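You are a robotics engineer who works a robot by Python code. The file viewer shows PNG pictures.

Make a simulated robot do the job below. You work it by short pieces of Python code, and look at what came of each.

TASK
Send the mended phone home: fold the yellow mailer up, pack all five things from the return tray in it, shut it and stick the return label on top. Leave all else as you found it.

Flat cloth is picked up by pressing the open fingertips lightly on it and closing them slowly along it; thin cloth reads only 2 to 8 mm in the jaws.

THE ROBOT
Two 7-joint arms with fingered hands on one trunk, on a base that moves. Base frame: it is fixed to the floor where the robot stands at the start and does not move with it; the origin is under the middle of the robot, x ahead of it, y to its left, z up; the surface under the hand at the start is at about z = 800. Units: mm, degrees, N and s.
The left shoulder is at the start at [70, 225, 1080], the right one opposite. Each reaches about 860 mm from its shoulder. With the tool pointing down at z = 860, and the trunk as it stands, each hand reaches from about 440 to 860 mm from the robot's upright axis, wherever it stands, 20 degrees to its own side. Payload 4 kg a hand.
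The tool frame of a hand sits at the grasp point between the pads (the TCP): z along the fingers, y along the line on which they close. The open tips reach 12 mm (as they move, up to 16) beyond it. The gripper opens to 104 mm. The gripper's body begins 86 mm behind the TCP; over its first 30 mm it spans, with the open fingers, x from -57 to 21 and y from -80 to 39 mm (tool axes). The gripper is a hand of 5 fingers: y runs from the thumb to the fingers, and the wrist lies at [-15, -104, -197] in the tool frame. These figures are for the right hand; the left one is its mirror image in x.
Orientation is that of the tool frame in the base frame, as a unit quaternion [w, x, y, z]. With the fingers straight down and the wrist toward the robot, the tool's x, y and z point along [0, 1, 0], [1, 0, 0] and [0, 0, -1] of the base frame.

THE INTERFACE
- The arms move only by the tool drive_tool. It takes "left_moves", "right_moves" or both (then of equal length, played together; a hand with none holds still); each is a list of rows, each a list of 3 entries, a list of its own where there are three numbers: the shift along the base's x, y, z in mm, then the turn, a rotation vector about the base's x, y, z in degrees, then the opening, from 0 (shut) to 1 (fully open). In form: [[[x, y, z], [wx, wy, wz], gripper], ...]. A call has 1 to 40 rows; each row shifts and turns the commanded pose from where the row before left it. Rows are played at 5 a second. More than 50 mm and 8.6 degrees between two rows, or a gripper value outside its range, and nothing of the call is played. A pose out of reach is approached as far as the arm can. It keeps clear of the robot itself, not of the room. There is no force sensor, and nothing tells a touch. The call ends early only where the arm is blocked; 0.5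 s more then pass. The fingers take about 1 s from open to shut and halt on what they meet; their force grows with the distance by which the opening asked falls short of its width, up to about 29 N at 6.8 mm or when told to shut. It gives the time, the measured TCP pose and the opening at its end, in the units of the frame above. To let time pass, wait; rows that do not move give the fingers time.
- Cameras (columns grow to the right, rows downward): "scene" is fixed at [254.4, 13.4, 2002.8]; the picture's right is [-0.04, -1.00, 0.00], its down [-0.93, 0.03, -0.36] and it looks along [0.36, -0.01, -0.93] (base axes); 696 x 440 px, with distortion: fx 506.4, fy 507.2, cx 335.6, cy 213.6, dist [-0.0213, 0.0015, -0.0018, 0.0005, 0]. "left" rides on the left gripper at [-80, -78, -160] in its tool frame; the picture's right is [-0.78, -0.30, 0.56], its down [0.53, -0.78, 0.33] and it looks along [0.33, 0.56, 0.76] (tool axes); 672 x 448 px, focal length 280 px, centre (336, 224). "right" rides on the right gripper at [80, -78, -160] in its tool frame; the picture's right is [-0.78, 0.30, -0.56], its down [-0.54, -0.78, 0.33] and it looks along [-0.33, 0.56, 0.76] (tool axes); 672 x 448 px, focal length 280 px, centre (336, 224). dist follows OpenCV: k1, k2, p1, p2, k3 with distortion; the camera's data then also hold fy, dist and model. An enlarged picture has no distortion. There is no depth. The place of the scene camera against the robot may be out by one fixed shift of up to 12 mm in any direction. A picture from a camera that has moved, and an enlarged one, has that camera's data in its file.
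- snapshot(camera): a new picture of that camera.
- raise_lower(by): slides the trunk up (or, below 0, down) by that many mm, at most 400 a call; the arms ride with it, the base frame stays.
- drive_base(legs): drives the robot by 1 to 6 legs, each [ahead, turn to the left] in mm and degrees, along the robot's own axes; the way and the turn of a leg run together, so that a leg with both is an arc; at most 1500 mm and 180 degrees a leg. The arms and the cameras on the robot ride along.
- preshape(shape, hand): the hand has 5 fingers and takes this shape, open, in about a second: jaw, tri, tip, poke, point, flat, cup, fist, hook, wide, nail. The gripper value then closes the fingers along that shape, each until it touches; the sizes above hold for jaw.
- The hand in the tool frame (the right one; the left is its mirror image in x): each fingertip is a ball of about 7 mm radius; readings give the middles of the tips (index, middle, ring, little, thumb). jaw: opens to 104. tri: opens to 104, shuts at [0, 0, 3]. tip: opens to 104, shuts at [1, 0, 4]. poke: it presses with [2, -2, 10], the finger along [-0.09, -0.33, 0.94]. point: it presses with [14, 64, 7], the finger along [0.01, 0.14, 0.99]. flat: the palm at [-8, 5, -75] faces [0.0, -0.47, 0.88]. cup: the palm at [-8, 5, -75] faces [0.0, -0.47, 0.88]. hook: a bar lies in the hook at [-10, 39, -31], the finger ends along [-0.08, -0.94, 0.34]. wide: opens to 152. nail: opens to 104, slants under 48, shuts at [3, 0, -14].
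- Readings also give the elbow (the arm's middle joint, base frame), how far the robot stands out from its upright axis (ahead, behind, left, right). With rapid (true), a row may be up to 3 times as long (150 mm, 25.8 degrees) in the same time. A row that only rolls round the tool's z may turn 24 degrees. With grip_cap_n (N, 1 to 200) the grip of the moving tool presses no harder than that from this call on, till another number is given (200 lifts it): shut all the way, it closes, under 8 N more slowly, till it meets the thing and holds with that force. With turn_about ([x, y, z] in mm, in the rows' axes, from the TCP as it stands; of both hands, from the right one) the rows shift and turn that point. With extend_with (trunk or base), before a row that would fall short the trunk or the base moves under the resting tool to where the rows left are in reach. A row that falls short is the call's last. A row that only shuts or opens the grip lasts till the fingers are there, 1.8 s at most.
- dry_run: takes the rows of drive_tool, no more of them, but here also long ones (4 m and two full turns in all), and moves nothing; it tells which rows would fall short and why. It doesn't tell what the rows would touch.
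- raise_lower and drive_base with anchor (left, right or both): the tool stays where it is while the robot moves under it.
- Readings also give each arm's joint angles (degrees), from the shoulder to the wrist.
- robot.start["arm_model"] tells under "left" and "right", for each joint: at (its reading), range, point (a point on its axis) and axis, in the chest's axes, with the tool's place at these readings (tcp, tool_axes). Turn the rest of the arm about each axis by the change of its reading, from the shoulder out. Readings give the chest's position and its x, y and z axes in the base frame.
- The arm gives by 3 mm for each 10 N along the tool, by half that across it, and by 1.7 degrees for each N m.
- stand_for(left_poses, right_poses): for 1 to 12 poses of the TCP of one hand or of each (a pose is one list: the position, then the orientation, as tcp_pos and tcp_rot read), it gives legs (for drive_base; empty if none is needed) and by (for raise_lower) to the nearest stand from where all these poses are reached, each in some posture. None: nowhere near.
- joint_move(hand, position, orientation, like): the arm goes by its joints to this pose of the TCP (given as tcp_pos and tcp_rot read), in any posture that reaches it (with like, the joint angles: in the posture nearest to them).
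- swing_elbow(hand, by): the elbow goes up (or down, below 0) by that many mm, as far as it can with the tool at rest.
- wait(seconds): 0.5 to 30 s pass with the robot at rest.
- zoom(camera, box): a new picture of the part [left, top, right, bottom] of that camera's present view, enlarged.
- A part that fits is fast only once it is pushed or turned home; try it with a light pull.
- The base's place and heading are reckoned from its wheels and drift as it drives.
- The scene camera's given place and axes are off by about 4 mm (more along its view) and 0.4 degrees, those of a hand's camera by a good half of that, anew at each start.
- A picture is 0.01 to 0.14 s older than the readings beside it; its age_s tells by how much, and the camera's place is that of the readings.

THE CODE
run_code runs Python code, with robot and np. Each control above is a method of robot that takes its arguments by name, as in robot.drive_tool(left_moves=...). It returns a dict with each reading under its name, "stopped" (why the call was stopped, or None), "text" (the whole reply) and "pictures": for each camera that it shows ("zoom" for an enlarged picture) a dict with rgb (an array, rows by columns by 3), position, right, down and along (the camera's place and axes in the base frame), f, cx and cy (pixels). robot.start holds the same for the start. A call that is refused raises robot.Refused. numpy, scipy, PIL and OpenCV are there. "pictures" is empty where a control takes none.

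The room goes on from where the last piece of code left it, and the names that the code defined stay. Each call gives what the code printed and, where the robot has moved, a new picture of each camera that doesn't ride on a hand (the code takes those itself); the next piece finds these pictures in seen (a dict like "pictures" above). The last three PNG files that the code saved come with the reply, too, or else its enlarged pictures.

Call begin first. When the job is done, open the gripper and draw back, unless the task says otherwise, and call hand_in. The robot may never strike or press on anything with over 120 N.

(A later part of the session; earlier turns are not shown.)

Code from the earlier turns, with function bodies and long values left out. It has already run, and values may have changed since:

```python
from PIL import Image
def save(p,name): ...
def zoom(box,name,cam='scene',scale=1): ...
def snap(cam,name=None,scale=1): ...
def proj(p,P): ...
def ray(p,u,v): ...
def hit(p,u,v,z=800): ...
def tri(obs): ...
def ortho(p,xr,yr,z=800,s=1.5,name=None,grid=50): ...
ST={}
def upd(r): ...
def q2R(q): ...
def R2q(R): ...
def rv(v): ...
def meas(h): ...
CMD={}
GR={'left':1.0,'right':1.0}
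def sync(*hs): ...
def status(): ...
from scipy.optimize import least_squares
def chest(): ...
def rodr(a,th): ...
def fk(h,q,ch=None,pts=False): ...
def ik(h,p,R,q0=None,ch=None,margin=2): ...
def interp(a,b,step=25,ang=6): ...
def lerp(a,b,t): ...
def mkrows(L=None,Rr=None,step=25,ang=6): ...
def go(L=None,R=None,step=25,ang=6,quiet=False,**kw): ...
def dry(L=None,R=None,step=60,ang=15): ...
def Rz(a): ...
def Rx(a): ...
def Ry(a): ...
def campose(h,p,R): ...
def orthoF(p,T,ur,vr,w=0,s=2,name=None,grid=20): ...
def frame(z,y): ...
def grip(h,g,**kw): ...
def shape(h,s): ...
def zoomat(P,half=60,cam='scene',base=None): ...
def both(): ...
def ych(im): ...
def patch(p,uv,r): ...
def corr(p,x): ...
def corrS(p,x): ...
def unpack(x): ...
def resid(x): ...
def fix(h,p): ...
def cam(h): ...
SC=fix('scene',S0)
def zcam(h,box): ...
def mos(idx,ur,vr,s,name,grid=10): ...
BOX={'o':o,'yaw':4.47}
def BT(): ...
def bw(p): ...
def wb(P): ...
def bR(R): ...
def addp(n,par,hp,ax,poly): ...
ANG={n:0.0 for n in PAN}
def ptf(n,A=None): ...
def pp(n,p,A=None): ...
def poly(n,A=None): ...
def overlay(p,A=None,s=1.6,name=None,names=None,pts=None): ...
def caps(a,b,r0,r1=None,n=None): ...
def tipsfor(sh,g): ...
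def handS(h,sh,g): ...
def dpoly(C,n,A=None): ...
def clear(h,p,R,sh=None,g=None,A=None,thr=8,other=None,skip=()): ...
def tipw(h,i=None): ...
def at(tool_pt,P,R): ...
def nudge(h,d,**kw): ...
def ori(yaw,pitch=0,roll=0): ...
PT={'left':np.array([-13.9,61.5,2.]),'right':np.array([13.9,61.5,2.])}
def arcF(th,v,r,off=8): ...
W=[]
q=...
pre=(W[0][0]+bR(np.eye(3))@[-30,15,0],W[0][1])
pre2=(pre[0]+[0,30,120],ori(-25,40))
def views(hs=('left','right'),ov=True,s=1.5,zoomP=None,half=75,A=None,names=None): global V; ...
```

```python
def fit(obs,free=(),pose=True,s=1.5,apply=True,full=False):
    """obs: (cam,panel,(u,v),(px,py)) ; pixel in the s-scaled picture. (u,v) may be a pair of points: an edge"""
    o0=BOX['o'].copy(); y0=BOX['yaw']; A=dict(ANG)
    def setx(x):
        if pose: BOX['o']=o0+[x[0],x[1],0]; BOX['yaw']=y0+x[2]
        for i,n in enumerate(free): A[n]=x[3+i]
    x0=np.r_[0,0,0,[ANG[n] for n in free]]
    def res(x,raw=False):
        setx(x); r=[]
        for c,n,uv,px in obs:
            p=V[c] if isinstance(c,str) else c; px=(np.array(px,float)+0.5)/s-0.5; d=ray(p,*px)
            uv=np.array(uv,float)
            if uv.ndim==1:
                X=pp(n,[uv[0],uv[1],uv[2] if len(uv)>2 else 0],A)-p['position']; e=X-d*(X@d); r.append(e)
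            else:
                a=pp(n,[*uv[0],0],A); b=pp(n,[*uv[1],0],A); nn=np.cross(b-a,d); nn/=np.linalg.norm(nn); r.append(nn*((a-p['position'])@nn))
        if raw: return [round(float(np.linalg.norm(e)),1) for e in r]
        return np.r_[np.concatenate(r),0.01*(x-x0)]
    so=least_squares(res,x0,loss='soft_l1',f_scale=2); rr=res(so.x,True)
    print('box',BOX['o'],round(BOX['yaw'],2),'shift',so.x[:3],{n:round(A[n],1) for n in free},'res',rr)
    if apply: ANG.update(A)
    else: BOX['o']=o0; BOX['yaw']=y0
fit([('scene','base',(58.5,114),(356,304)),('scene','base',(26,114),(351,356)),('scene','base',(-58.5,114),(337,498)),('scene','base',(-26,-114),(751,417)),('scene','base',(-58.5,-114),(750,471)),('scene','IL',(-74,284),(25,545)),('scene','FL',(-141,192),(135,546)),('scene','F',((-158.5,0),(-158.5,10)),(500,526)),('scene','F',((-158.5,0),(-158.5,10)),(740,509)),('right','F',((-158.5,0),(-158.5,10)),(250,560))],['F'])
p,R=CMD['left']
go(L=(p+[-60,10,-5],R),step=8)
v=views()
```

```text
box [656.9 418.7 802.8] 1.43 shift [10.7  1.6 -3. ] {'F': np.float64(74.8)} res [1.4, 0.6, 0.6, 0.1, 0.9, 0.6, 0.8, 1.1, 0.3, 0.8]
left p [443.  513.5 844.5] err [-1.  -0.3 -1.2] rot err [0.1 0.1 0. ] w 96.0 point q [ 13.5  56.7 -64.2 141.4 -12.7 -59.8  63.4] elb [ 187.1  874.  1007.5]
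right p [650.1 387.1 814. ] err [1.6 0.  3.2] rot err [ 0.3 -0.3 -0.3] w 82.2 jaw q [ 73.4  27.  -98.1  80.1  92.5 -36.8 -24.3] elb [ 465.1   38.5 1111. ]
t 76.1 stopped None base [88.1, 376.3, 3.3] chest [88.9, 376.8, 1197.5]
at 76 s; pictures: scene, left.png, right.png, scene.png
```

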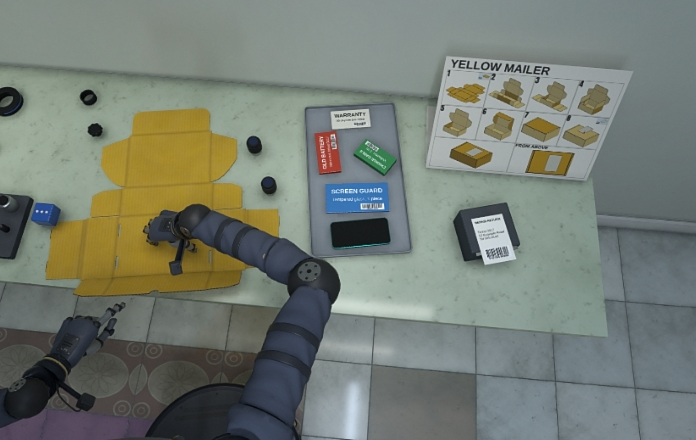

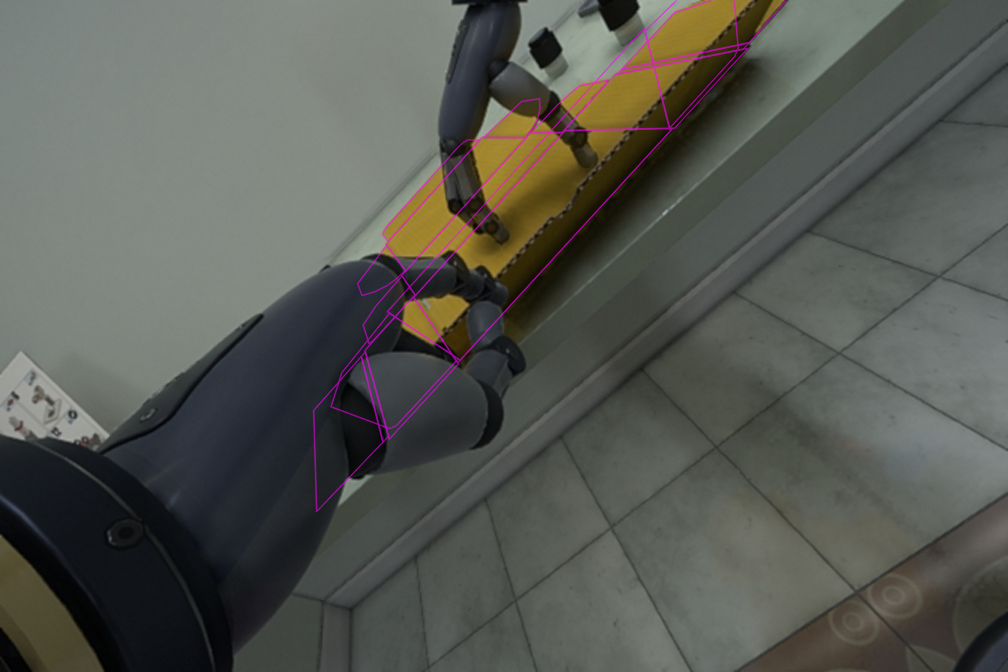

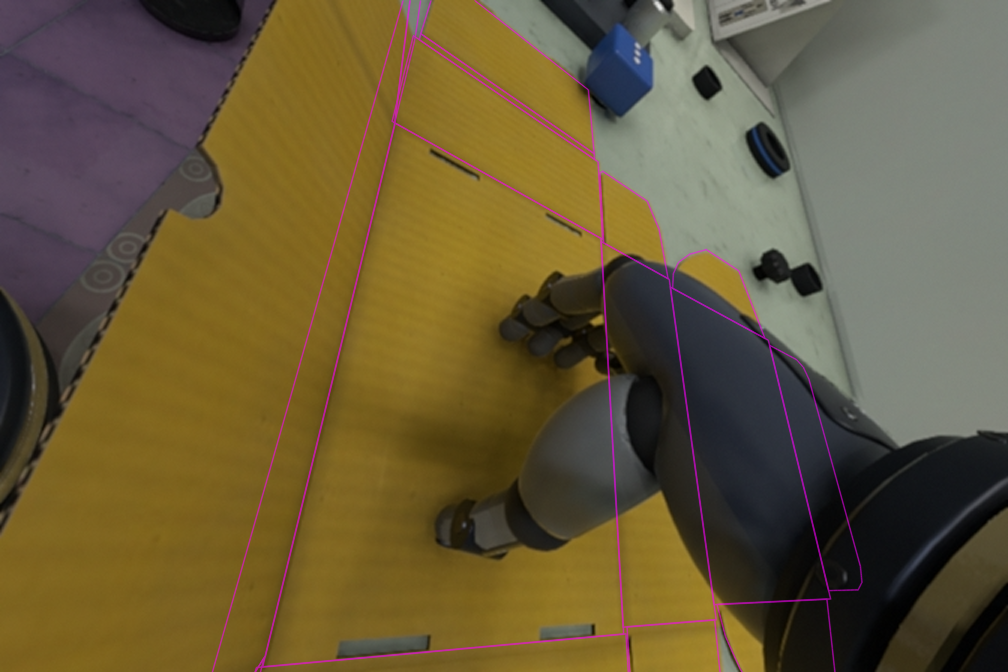

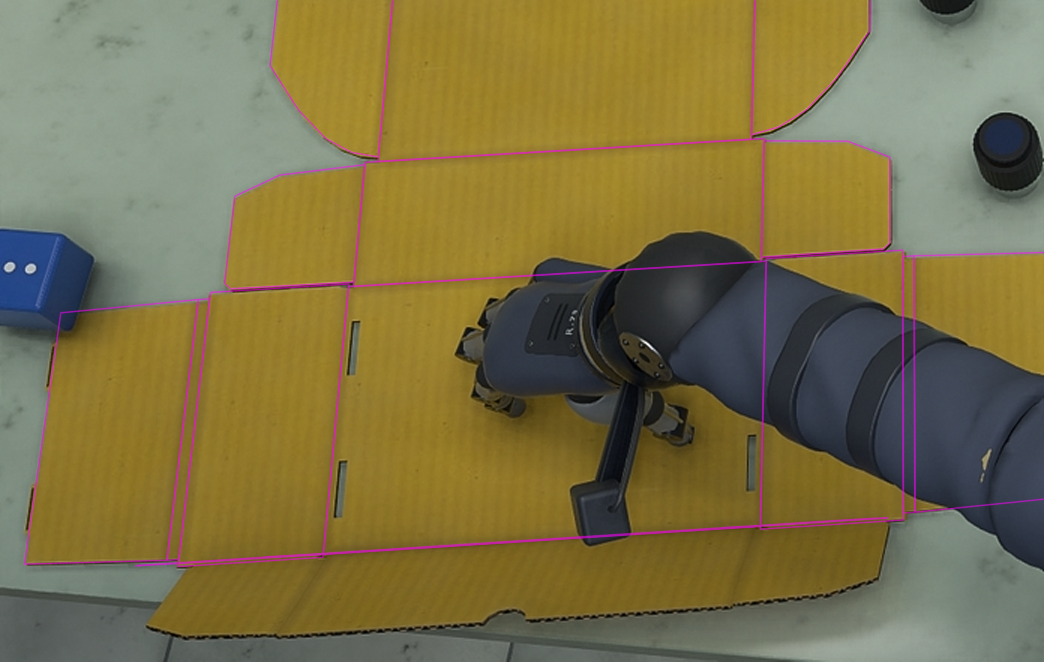

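```python
fit([('scene','FL',(-141,192),(147,627)),('scene','FR',(-141,-192),(878,578)),('scene','F',((-158.5,0),(-158.5,10)),(450,624)),('right','F',((-158.5,0),(-158.5,10)),(100,320))],['F'],pose=False)
z=zcam('right',[360,0,470,90]); Image.fromarray(z['rgb']).save('a.png')
z=zcam('scene',[20,190,100,245]); Image.fromarray(z['rgb']).save('b.png')
upd(robot.wait(seconds=10))
p=cam('right'); overlay(p,s=1.5,name='right.png')
```

```text
box [656.9 418.7 802.8] 1.43 shift [0. 0. 0.] {'F': np.float64(43.1)} res [1.1, 1.2, 0.6, 0.6]
at 86 s; pictures: scene, a.png, b.png, right.png
```

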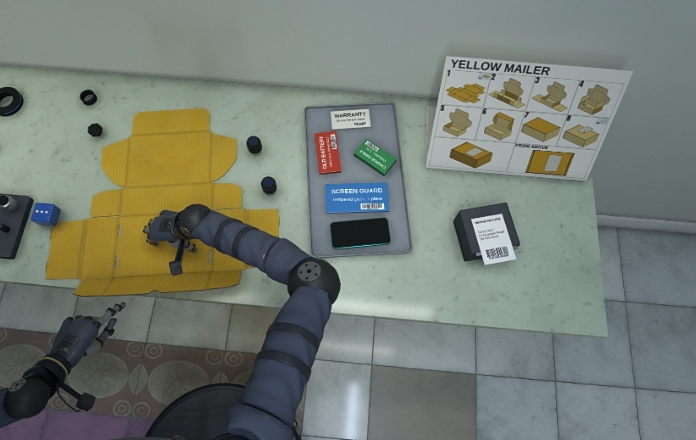

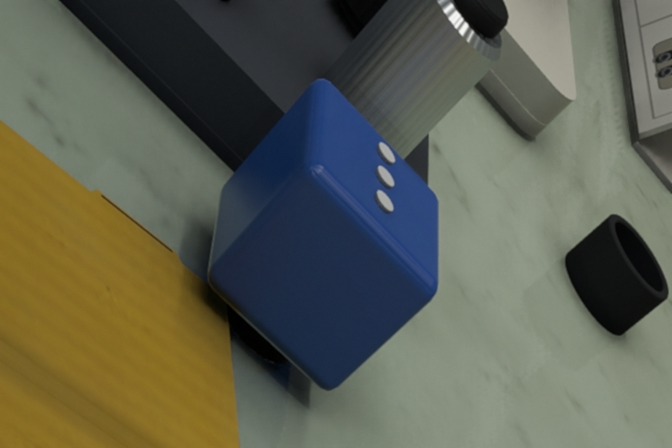

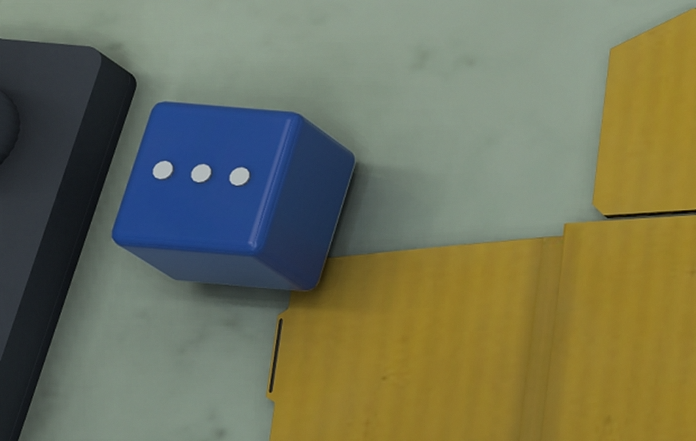

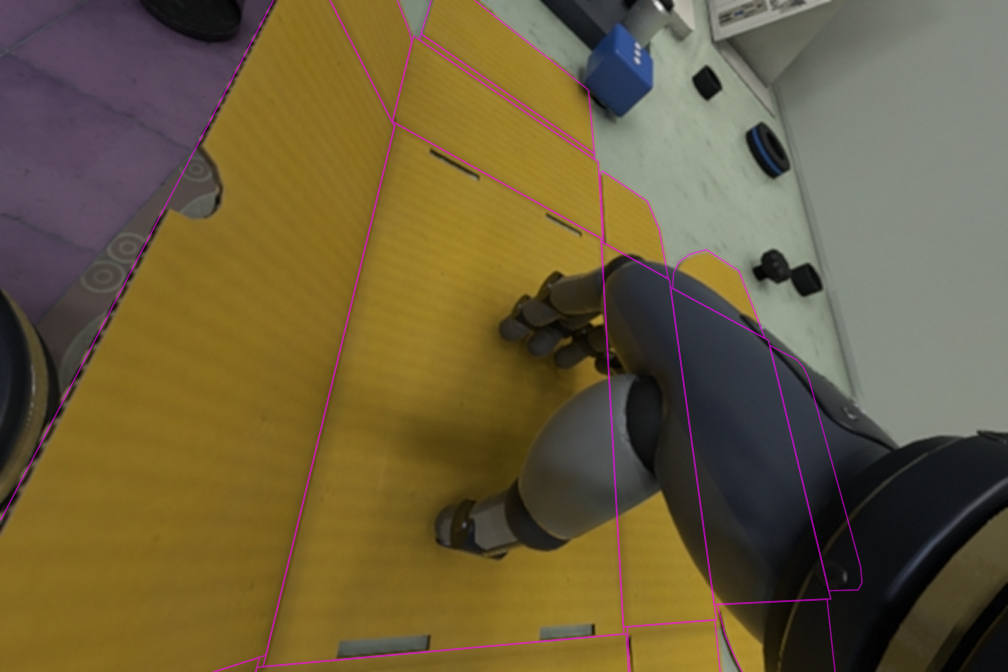

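```python
p,R=CMD['left']; go(L=(p+[-20,20,30],R),quiet=True)
nudge('right',[-28,-10,0],step=4)
BOX['o']=BOX['o']+[-28,-10,0]
v=views(hs=('right',),half=85)
```

```text
left p [434.4 521.3 855.9] err [ 10.4 -12.5 -19.8] rot err [0.3 0.1 0. ] w 96.0 point q [ 13.   59.4 -63.4 144.2 -12.1 -60.2  63.9] elb [ 180.   882.7 1022.7]
right p [621.6 378.6 814. ] err [1.1 1.5 3.2] rot err [ 0.3 -0.4 -0.2] w 82.4 jaw q [ 73.7  30.7 -99.8  88.   86.7 -35.2 -17.3] elb [ 459.9   16.1 1111.7]
t 88.7 stopped None base [88.0, 376.3, 3.3] chest [89.0, 376.8, 1197.5]
at 89 s; pictures: scene, right.png, scene.png
```

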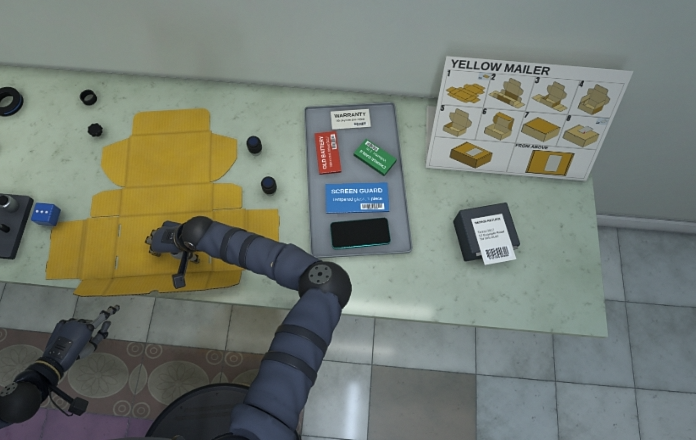

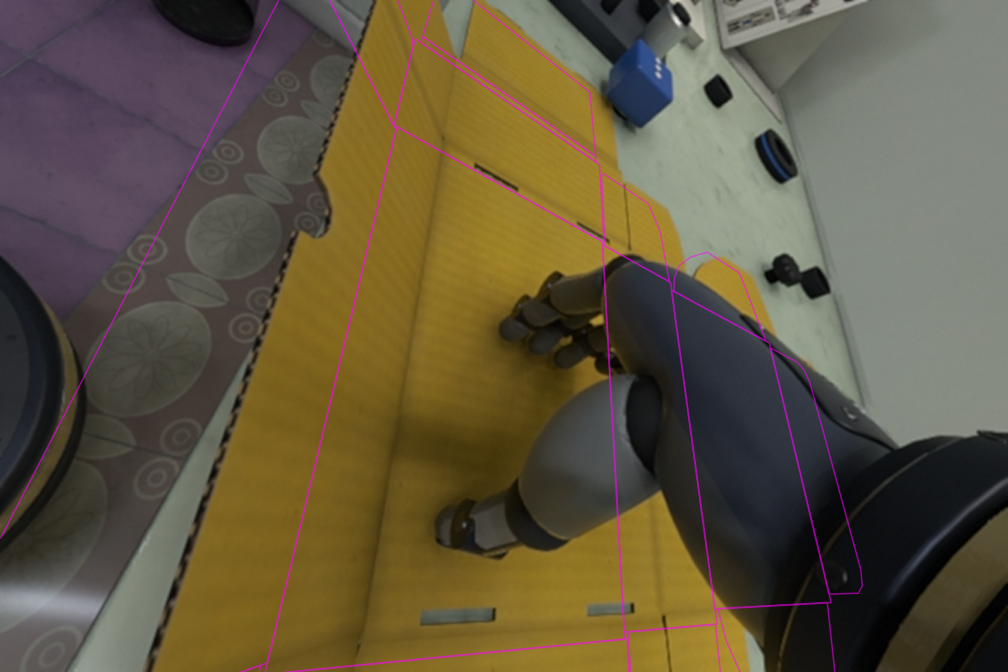

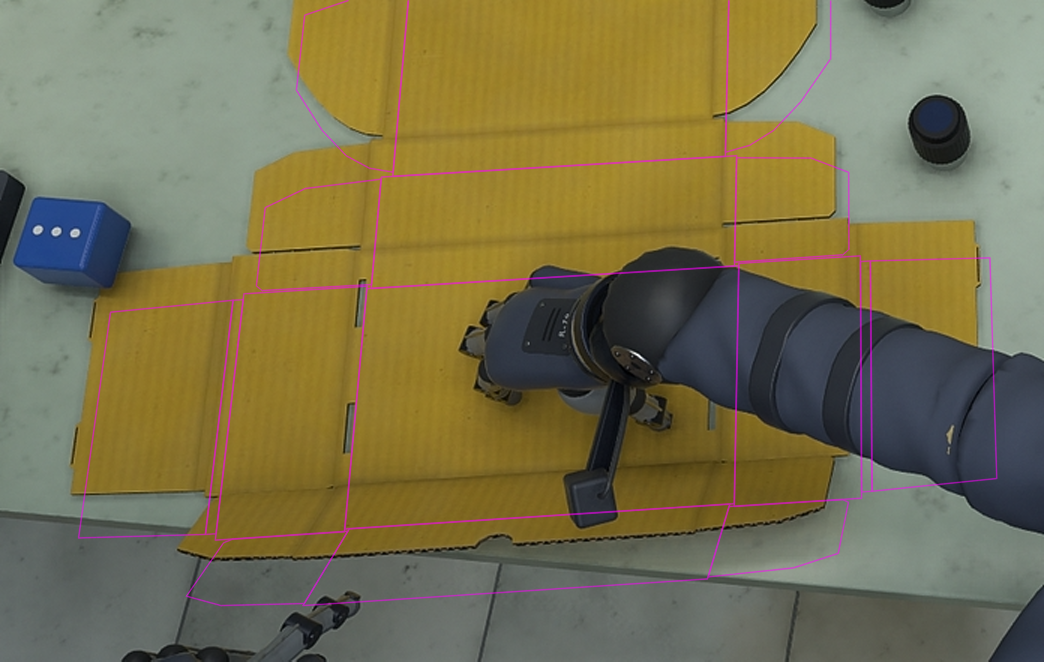

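```python
BOX['o']=BOX['o']-[-28,-10,0]
def go(L=None,R=None,step=25,ang=6,quiet=False,**kw):
    rows,poses=mkrows(L,R,step,ang)
    n=len(next(iter(rows.values())))
    for i in range(0,n,40):
        r=upd(robot.drive_tool(**{h+'_moves':rows[h][i:i+40] for h in rows},**kw))
        j=min(i+40,n)-1
        for h in rows: CMD[h]=poses[h][j][:2]; GR[h]=float(np.clip(poses[h][j][2],0,1))
        extra=[l for l in r['text'].split('\n') if not l.startswith(('t:','left_','right_','trunk travel','robot x','stands out','chest '))]
        if extra: print('TEXT',extra)
        if r['stopped'] or any('short' in l for l in extra):
            print('STOPPED',r['stopped']); status(); sync(*rows.keys()); return False
    if not quiet: status()
    return True
def press(h,depth=4,step=2,maxd=40,d=(0,0,-1)):
    d=np.array(d,float); e0=(meas(h)[0]-CMD[h][0])@-d
    for i in range(int(maxd/step)):
        nudge(h,d*step,quiet=True); e=(meas(h)[0]-CMD[h][0])@-d
        if e>depth: break
    print('pressed',i+1,'err',round(e,1),'tips z',tipw(h)[:,2])
sync('left'); go(L=([470,600,930],ori(-25,10)),quiet=True)
nudge('right',[0,0,30],quiet=True); shape('right','wide'); print(ST['right_fingertips'])
go(R=(bw([5,-5,10]),ori(80)))
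press('right',3.5)
nudge('right',[-28,-10,0],step=3)
print(ST['right_fingertips'])
v=views(hs=('right',),half=85)
```

```text
TEXT ['left hand out of reach, approached as far as the arm can: row 1 (row 1: joint 4 at its end (1 is at the shoulder); short by 20.0 mm and 1.0 degrees)', "left joints allow a turn about the tool's z of: [300.0, 0.0]"]
STOPPED None
left p [436.2 522.6 855.8] err [-33.8 -77.4 -74.2] rot err [-2.7 -7.1  3. ] w 96.0 point q [ 13.3  59.8 -63.1 144.1 -11.4 -59.8  63.9] elb [ 181.8  884.5 1024.7]
right p [621.6 378.6 814. ] err [1.1 1.5 3.2] rot err [ 0.3 -0.4 -0.2] w 82.4 jaw q [ 73.7  30.7 -99.8  88.   86.7 -35.2 -17.3] elb [ 459.9   16.1 1111.7]
t 89.1 stopped None base [88.0, 376.3, 3.3] chest [89.0, 376.9, 1197.5]
TEXT ["right joints allow a turn about the tool's z of: [180.0, -150.0]"]
[[6.0, 81.7, -14.7], [-11.7, 80.2, -10.2], [-27.7, 80.8, -14.4], [-45.7, 73.5, -33.3], [0.1, -82.7, -14.6]]
TEXT ["right joints allow a turn about the tool's z of: [10.0, -50.0]"]
left p [436.2 522.1 855.9] err [ 0.  -0.5  0.1] rot err [ 0.  -0.3  0. ] w 96.0 point q [ 13.   59.7 -63.3 143.8 -11.9 -59.5  64. ] elb [ 184.   880.5 1026.3]
right p [661.5 411.7 812.1] err [-0.5 -2.1 -0.7] rot err [-0.1 -0.2 -0. ] w 151.7 wide q [ 71.5  20.5 -94.3  70.3  99.6 -42.6 -38.7] elb [ 475.7   75.7 1101.7]
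t 92.3 stopped None base [88.0, 376.3, 3.3] chest [89.2, 375.1, 1200.7]
TEXT ["right joints allow a turn about the tool's z of: [10.0, -50.0]"]
TEXT ["right joints allow a turn about the tool's z of: [10.0, -50.0]"]
TEXT ["right joints allow a turn about the tool's z of: [10.0, -50.0]"]
TEXT ["right joints allow a turn about the tool's z of: [10.0, -50.0]"]
TEXT ["right joints allow a turn about the tool's z of: [10.0, -50.0]"]
TEXT ["right joints allow a turn about the tool's z of: [10.0, -50.0]"]
TEXT ["right joints allow a turn about the tool's z of: [10.0, -50.0]"]
TEXT ["right joints allow a turn about the tool's z of: [10.0, -50.0]"]
TEXT ["right joints allow a turn about the tool's z of: [10.0, -50.0]"]
TEXT ["right joints allow a turn about the tool's z of: [10.0, -50.0]"]
TEXT ["right joints allow a turn about the tool's z of: [10.0, -50.0]"]
pressed 11 err 4.3 tips z [810.1 809.8 812.8 831.5 809.1]
TEXT ["right joints allow a turn about the tool's z of: [10.0, -70.0]"]
left p [436.1 522.2 855.9] err [-0.1 -0.4  0.1] rot err [ 0.  -0.3  0. ] w 96.0 point q [ 13.   59.7 -63.3 143.8 -11.9 -59.5  64.1] elb [ 184.   880.5 1026.3]
right p [635.2 405.4 795.5] err [1.2 1.6 4.7] rot err [ 0.6 -0.7 -0.3] w 151.8 wide q [ 70.1  24.  -96.8  77.   95.7 -37.8 -34.4] elb [ 467.9   56.8 1092.9]
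t 100.1 stopped None base [88.0, 376.3, 3.3] chest [88.9, 375.1, 1200.7]
[[6.0, 81.7, -14.7], [-11.3, 83.7, -14.3], [-28.5, 82.8, -17.1], [-45.0, 75.8, -36.3], [0.3, -84.1, -14.4]]
at 100 s; pictures: scene, right.png, scene.png
```

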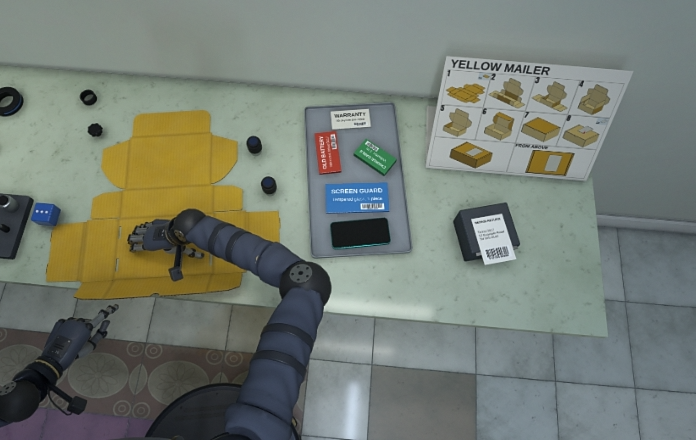

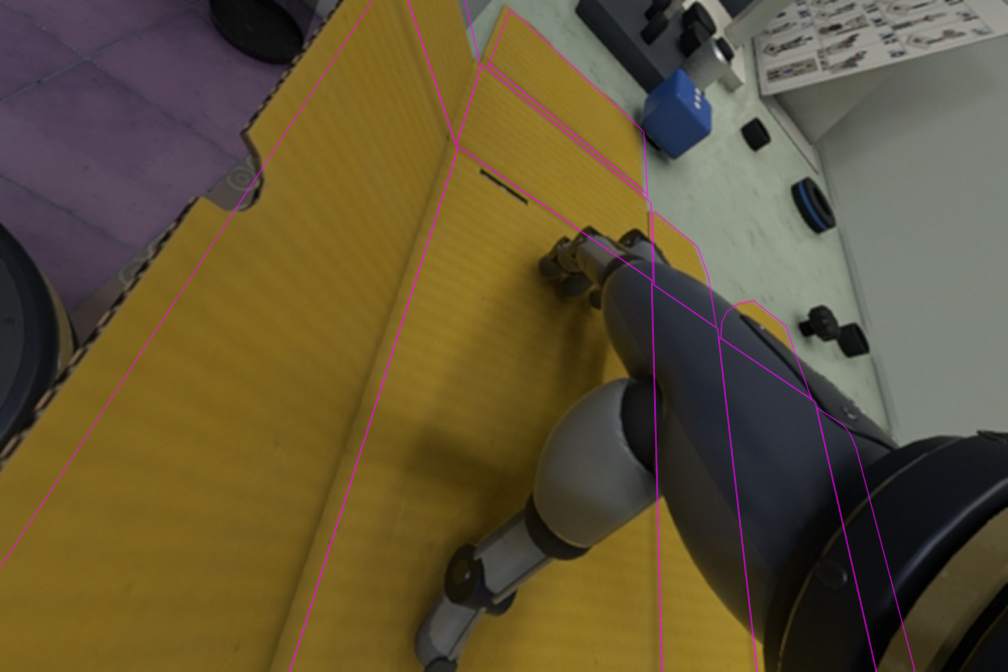

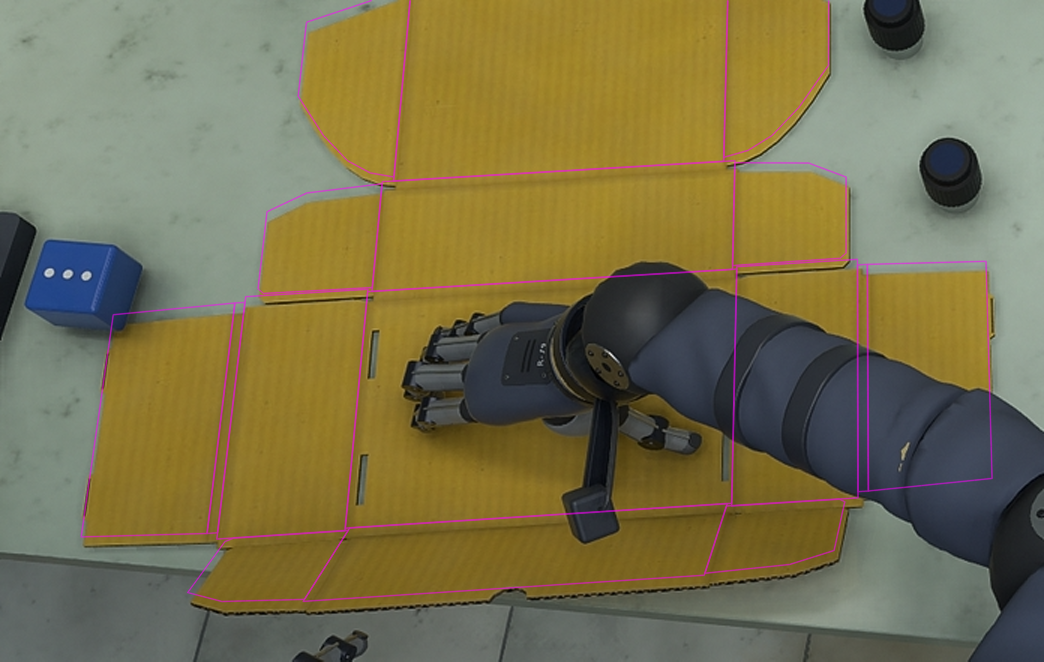

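```python
def go(L=None,R=None,step=25,ang=6,quiet=False,**kw):
    rows,poses=mkrows(L,R,step,ang)
    n=len(next(iter(rows.values())))
    for i in range(0,n,40):
        r=upd(robot.drive_tool(**{h+'_moves':rows[h][i:i+40] for h in rows},**kw))
        j=min(i+40,n)-1
        for h in rows: CMD[h]=poses[h][j][:2]; GR[h]=float(np.clip(poses[h][j][2],0,1))
        extra=[l for l in r['text'].split('\n') if not l.startswith(('t:','left_','right_','trunk travel','robot x','stands out','chest ')) and 'allow a turn' not in l]
        if extra: print('TEXT',extra)
        if r['stopped'] or any('short' in l for l in extra):
            print('STOPPED',r['stopped']); status(); sync(*rows.keys()); raise RuntimeError('stopped')
    if not quiet: status()
    return True
BOX['o']=BOX['o']+[-6,-1,0]
go(L=[([470,560,850],CMD['left'][1]),([500,620,900],ori(-25,10))])
p,R=CMD['right']; p=p.copy(); p[2]=801
go(R=(p,R),quiet=True)
go(R=(p,ori(88)),quiet=True); print(wb(tipw('right')))
u0=wb(tipw('right'))[[0,4],0].min()
nudge('right',bR(np.eye(3))@[-78-u0-24,0,0],step=5); print(wb(tipw('right')))
BOX['o']=BOX['o']+[-24,0,0]
v=views(hs=('right',),half=85)
```

```text
left p [499.3 620.  900.7] err [-0.7  0.   0.7] rot err [-0.2 -0.1 -0.1] w 96.0 point q [ 32.5  77.6 -57.5 135.9  32.4 -42.9  46.8] elb [ 185.1  924.6 1133.4]
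right p [635.  405.4 795.8] err [1.  1.6 5. ] rot err [ 0.7 -0.7 -0.3] w 151.3 wide q [ 70.1  24.1 -96.7  77.1  95.8 -37.8 -34.4] elb [ 467.9   56.8 1092.9]
t 102.0 stopped None base [88.0, 376.3, 3.3] chest [88.8, 375.3, 1200.7]
[[-21.3  69.3  12. ]
 [ -4.2  70.4  10.6]
 [ 13.2  69.3  14.6]
 [ 29.4  61.8  33.9]
 [-20.  -96.4  14.1]]
left p [500.9 622.3 900.3] err [0.9 2.3 0.3] rot err [-0.3 -0.1  0. ] w 96.0 point q [ 32.6  77.7 -57.4 136.   32.6 -43.   46.8] elb [ 184.8  924.1 1134. ]
right p [553.7 400.3 800.7] err [ 0.4 -1.5 -0.3] rot err [-0.1 -0.3  0.1] w 151.8 wide q [  71.6   29.7 -100.8   94.2   88.7  -37.4  -28.1] elb [ 456.1   23.6 1101.6]
t 107.3 stopped None base [88.0, 376.3, 3.3] chest [88.2, 377.1, 1197.5]
[[-101.3   68.4   11.6]
 [ -83.9   68.1   11. ]
 [ -66.5   66.9   15. ]
 [ -50.4   59.4   34.3]
 [-100.1  -98.7   14.5]]
at 107 s; pictures: scene, right.png, scene.png
```

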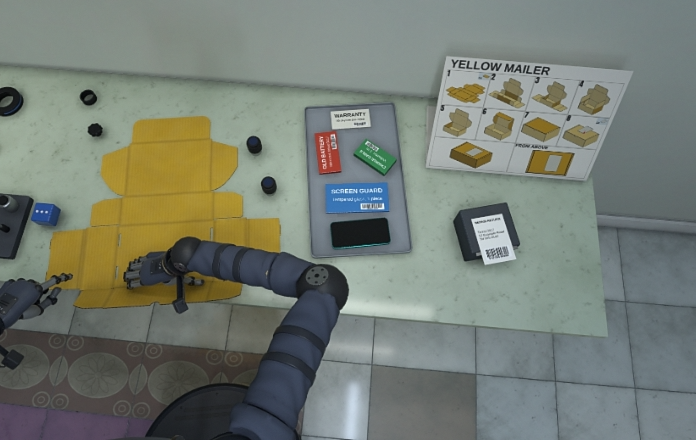

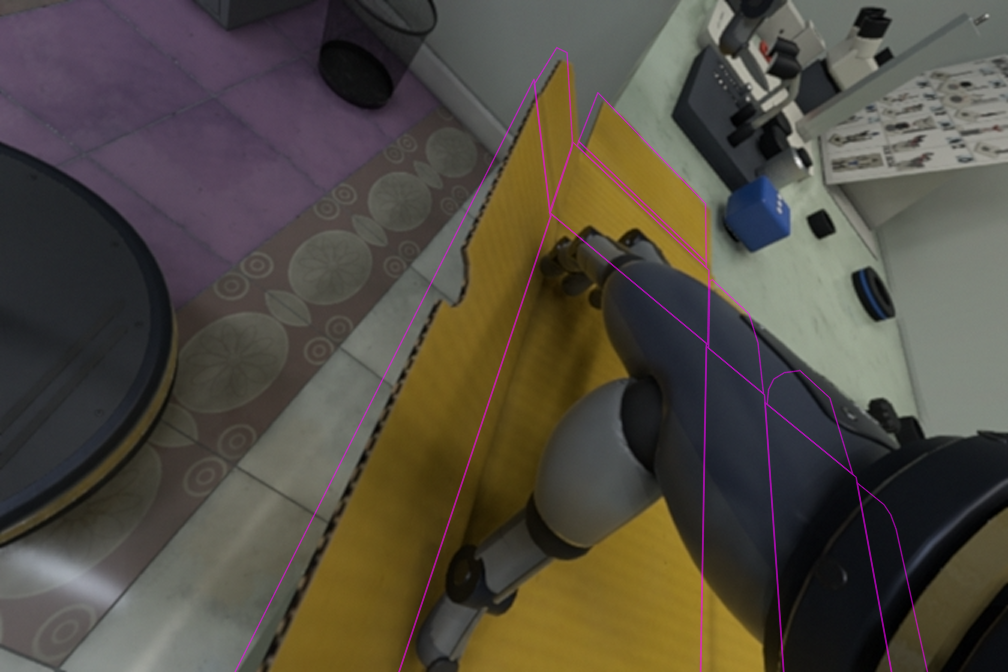

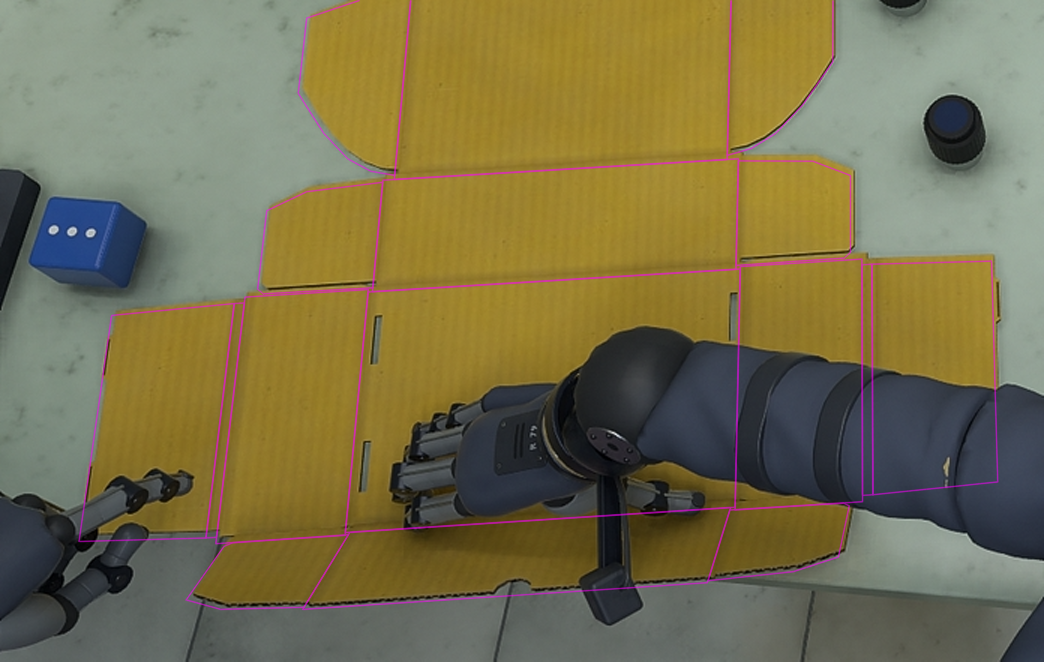

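```python
fit([('scene','base',(58.5,114),(379,316)),('scene','base',(-58.5,114),(363,491)),('scene','base',(58.5,-114),(733,293)),('scene','IR',(74,-284),(994,255)),('scene','IL',(74,284),(113,314)),('scene','FL',(-141,192),(195,596)),('scene','FR',(-141,-192),(845,550))],['F'])
go(R=[(bw([-20,0,5]),ori(88)),(bw([22,5,0]),ori(80))],quiet=True)
press('right',5.5)
W=[];q=None
for th,pit,yaw in[(25,45,-25),(45,40,-25),(60,30,-25),(75,25,-25),(90,18,-25),(105,15,-25),(123,12,-25)]:
    w=at(PT['left'],arcF(th,30,62),ori(yaw,pit)); W.append(w)
    q,e=ik('left',*w,q0=q); A=dict(ANG,F=max(th,43))
    print(th,w[0],q,round(e,1),clear('left',*w,A=A,other=meas('right')))
print(clear('right',*meas('right'),A=dict(ANG,F=125)))
pre=(W[0][0]+[-30,15,10],W[0][1]); pre2=(pre[0]+[0,60,70],ori(-25,35))
print(clear('left',*pre),clear('left',*pre2),clear('left',*lerp(pre,pre2,.5)))
r=dry(L=[pre2,pre]+W)
```

```text
box [630.5 415.1 802.8] 1.77 shift [ 3.6 -2.6  0.3] {'F': np.float64(41.9)} res [0.5, 1.8, 0.2, 1.3, 1.7, 1.2, 0.6]
pressed 7 err 6.2 tips z [809.9 810.5 813.4 833.4 809. ]
Traceback (most recent call last):
  File "code28", line 9, in <module>
    print(th,w[0],q,round(e,1),clear('left',*w,A=A,other=meas('right')))
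                               ~~~~~^^^^^^^^^^^^^^^^^^^^^^^^^^^^^^^^^^^
  File "code18", line 14, in clear
    S2,_=handS(oh,other[2] if len(other)>2 else ST[oh+'_shape'],other[3] if len(other)>3 else GR[oh]); C2=op+S2[:,:3]@oR.T
         ~~~~~^^^^^^^^^^^^^^^^^^^^^^^^^^^^^^^^^^^^^^^^^^^^^^^^^^^^^^^^^^^^^^^^^^^^^^^^^^^^^^^^^^^^^^^
  File "code17", line 64, in handS
    T=tipsfor(sh,g); S=[]; lab=[]
  File "code17", line 59, in tipsfor
    return np.array({'poke':[[1.8,2,4],[-9.4,-3.8,-45.2],[-24.8,-7.4,-50.9],[-38,-7.8,-57.2],[11.1,1.1,-39.3]],
                    ~~~~~~~~~~~~~~~~~~~~~~~~~~~~~~~~~~~~~~~~~~~~~~~~~~~~~~~~~~~~~~~~~~~~~~~~~~~~~~~~~~~~~~~~~~~
KeyError: 'wide'
at 113 s; pictures: scene
```

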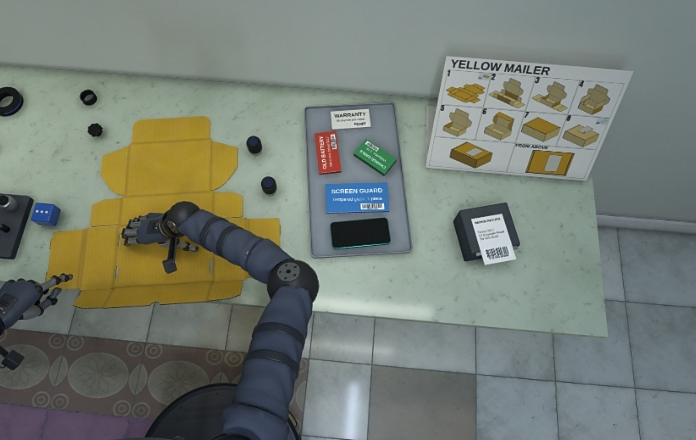

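```python
_tips0=tipsfor
def tipsfor(sh,g):
    if sh=='wide':
        w=152*g
        if w<=104: return _tips0('jaw',w/104)
        t=(w-104)/48; return _tips0('jaw',1)*(1-t)+t*np.array([[6,81.7,-14.7],[-11.7,81,-11],[-28,80.8,-14.4],[-45.7,73.5,-33.3],[0,-82.7,-14.6]])
    return _tips0(sh,g)
W=[];q=None
for th,pit,yaw in[(25,45,-25),(45,40,-25),(60,30,-25),(75,25,-25),(90,18,-25),(105,15,-25),(123,12,-25)]:
    w=at(PT['left'],arcF(th,30,62),ori(yaw,pit)); W.append(w)
    q,e=ik('left',*w,q0=q); A=dict(ANG,F=max(th,43))
    print(th,w[0],q,round(e,1),clear('left',*w,A=A,other=meas('right')))
print(clear('right',*meas('right'),A=dict(ANG,F=125)))
pre=(W[0][0]+[-15,10,10],W[0][1]); pre2=(pre[0]+[0,80,60],ori(-25,40))
print(clear('left',*pre),clear('left',*pre2),clear('left',*lerp(pre,pre2,.5)))
r=dry(L=[pre2,pre]+W)
```

```text
25 [455.  471.3 779.7] [  7.6  48.1 -76.9 116.  -78.2 -48.3 108.6] 0.0 []
45 [461.8 473.  803. ] [ 11.6  50.5 -77.1 123.4 -62.5 -48.1  96.7] 0.0 ['F:idist 0', 'F:itip 0', 'F:lcurl 6']
60 [468.  475.6 823.5] [ 21.3  52.2 -79.4 131.2 -36.4 -53.   80.8] 0.0 ['F:idist 1', 'F:itip 0', 'F:lcurl 6']
75 [480.  477.  836.4] [ 28.   51.9 -79.4 133.4 -22.1 -56.2  74.1] 0.0 ['F:idist 2', 'F:itip 0']
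90 [493.5 478.5 847.7] [ 36.1  50.5 -78.9 133.9  -4.7 -60.9  67.3] 0.0 ['F:idist 3', 'F:itip -0']
105 [509.  479.3 850.8] [ 40.3  49.3 -78.2 131.8   3.5 -61.8  64.4] 0.0 ['F:idist 4', 'F:itip 0']
123 [527.2 480.1 848.3] [ 43.9  47.6 -77.8 128.2  10.7 -61.8  61.6] 0.0 ['F:idist 5', 'F:itip -0']
['base:idist 5', 'base:itip -0', 'base:mdist 2', 'base:mtip -4', 'base:rdist 6', 'base:rtip -0', 'base:thumb 0', 'base:ttip -3', 'table:idist 7', 'table:itip 2', 'table:mdist 4', 'table:mtip -2', 'table:rdist 8', 'table:rtip 2', 'table:thumb 2', 'table:ttip -1']
[] [] ['F:itip 5']
12 every row is in reach
left fingertips at the last pose, as now bent (base frame): [[579.0, 444.0, 863.0], [514.0, 498.0, 904.0], [517.0, 513.0, 909.0], [520.0, 525.0, 913.0], [544.0, 456.0, 882.0]]
at 113 s; pictures: scene
```

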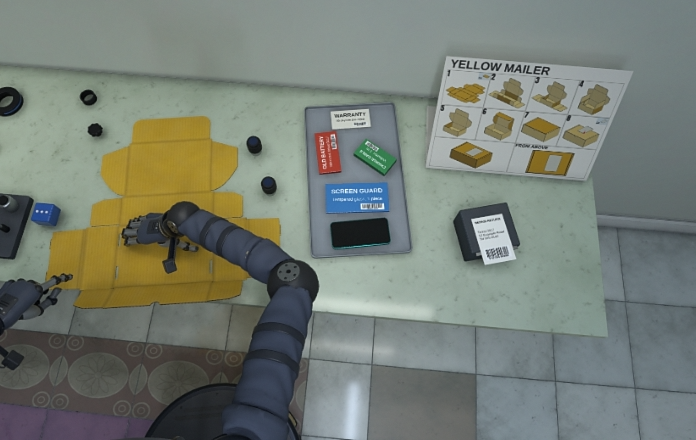

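```python
pre2=(pre[0]+[-25,80,60],ori(-25,45)); pre1=(pre[0]+[-15,30,15],pre[1])
go(L=[(CMD['left'][0]+[-30,0,-10],ori(-25,30)),pre2,pre1,pre,W[0]],quiet=True)
go(L=W[1:],step=8,ang=4)
ANG['F']=121
v=views(half=70)
```

```text
left p [525.2 481.6 851.4] err [-2.   1.5  3.1] rot err [-0.  -0.3 -0.4] w 0.0 point q [ 34.3  46.1 -67.5 128.5  10.9 -62.5  53.7] elb [ 279.6  837.  1006. ]
right p [653.6 422.3 795.4] err [1.3 1.5 6.6] rot err [ 0.6 -0.7 -0.1] w 151.6 wide q [ 69.9  19.6 -95.5  69.9  99.3 -39.7 -39.2] elb [ 473.5   78.7 1090.6]
t 120.1 stopped None base [88.0, 376.3, 3.3] chest [88.2, 375.9, 1199.7]
at 120 s; pictures: scene, left.png, right.png, scene.png
```

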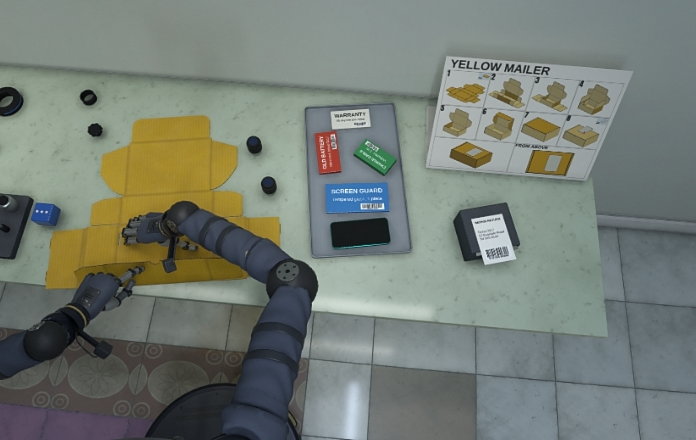

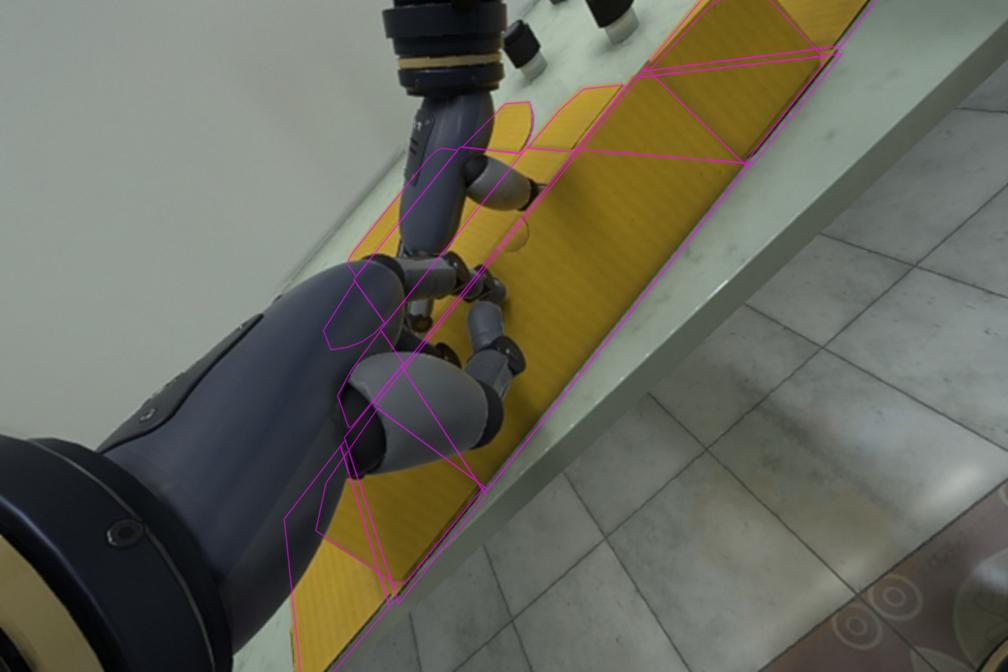

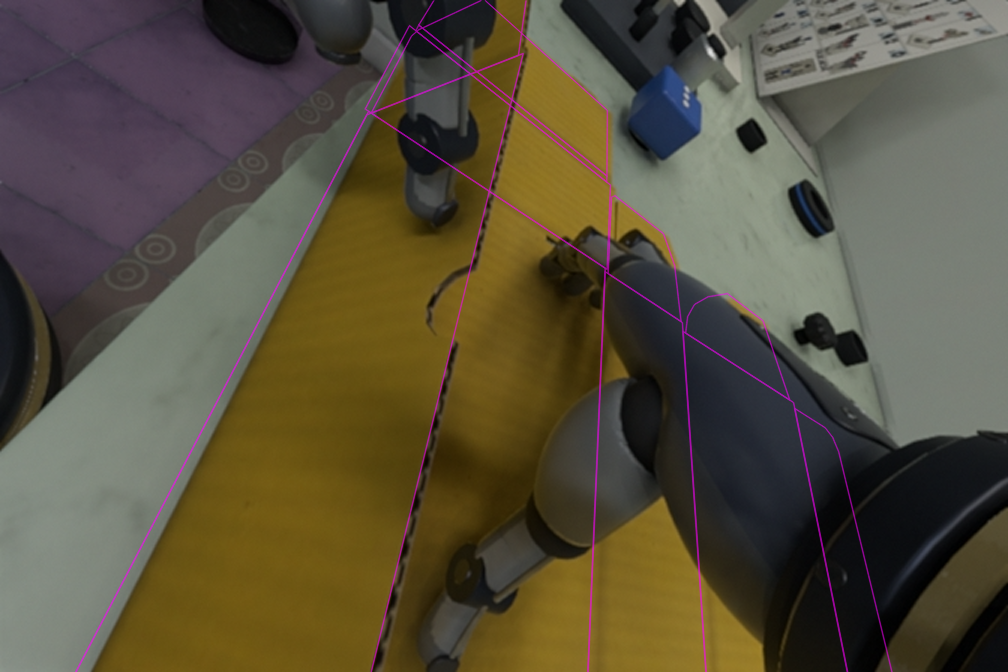

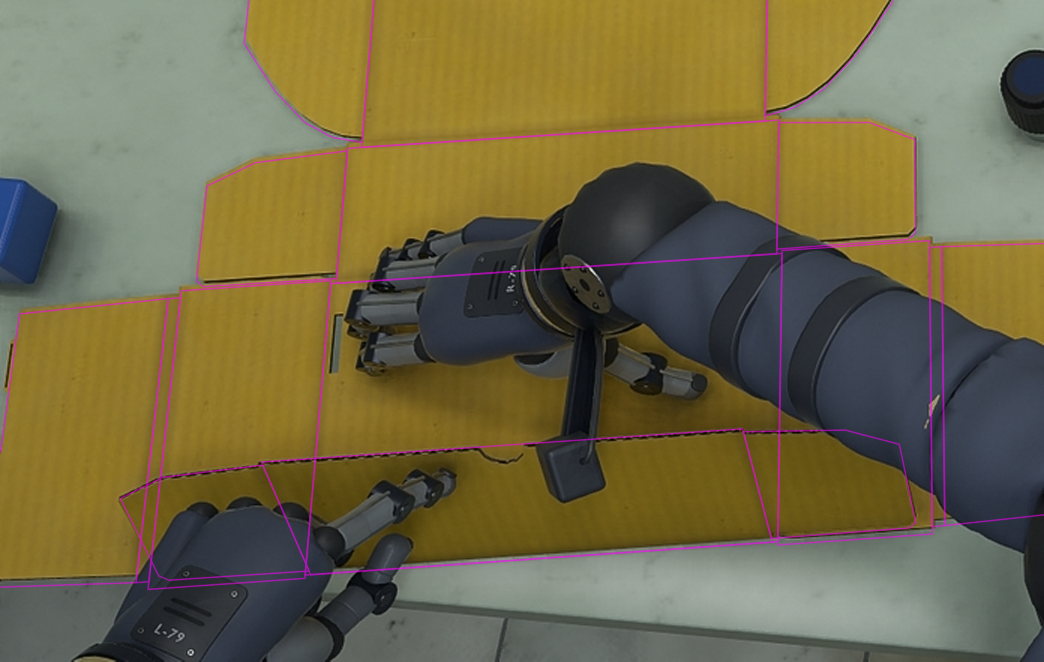

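```python
fit([('scene','base',(58.5,114),(338,315)),('scene','base',(26,114),(334,372)),('scene','IL',(74,284),(20,310)),('scene','SR',(81,-199.5),(931,237)),('scene','SL',(-81,199.5),(148,583)),('scene','SR',(-81,-199.5),(934,528)),('scene','FL',(-141,192),(119,497)),('scene','F',((-158.5,0),(-158.5,10)),(650,436)),('right','F',((-158.5,0),(-158.5,10)),(415,530))],['F'])
go(L=[at(PT['left'],arcF(100,30,62),ori(-25,12)),at(PT['left'],arcF(72,30,66),ori(-25,20))],step=8)
ANG['F']=88
v=views(half=70)
```

```text
box [632.9 415.  802.8] 1.78 shift [ 2.5 -0.1  0. ] {'F': np.float64(118.7)} res [0.9, 0.6, 0.5, 1.1, 0.7, 1.0, 0.2, 0.9, 1.3]
left p [476.6 480.3 844.6] err [0.1 2.8 0.7] rot err [-0.4 -0.  -0. ] w 0.0 point q [ 21.1  50.3 -68.1 135.5 -10.7 -58.2  62. ] elb [222.3 851.5 992.8]
right p [653.7 422.8 795.2] err [1.4 2.  6.4] rot err [ 0.8 -0.6 -0.4] w 151.6 wide q [ 69.9  19.7 -95.5  70.1  99.3 -39.4 -38.9] elb [ 473.1   76.9 1087.6]
t 122.0 stopped None base [88.1, 376.3, 3.3] chest [88.7, 376.0, 1199.7]
at 122 s; pictures: scene, left.png, right.png, scene.png
```

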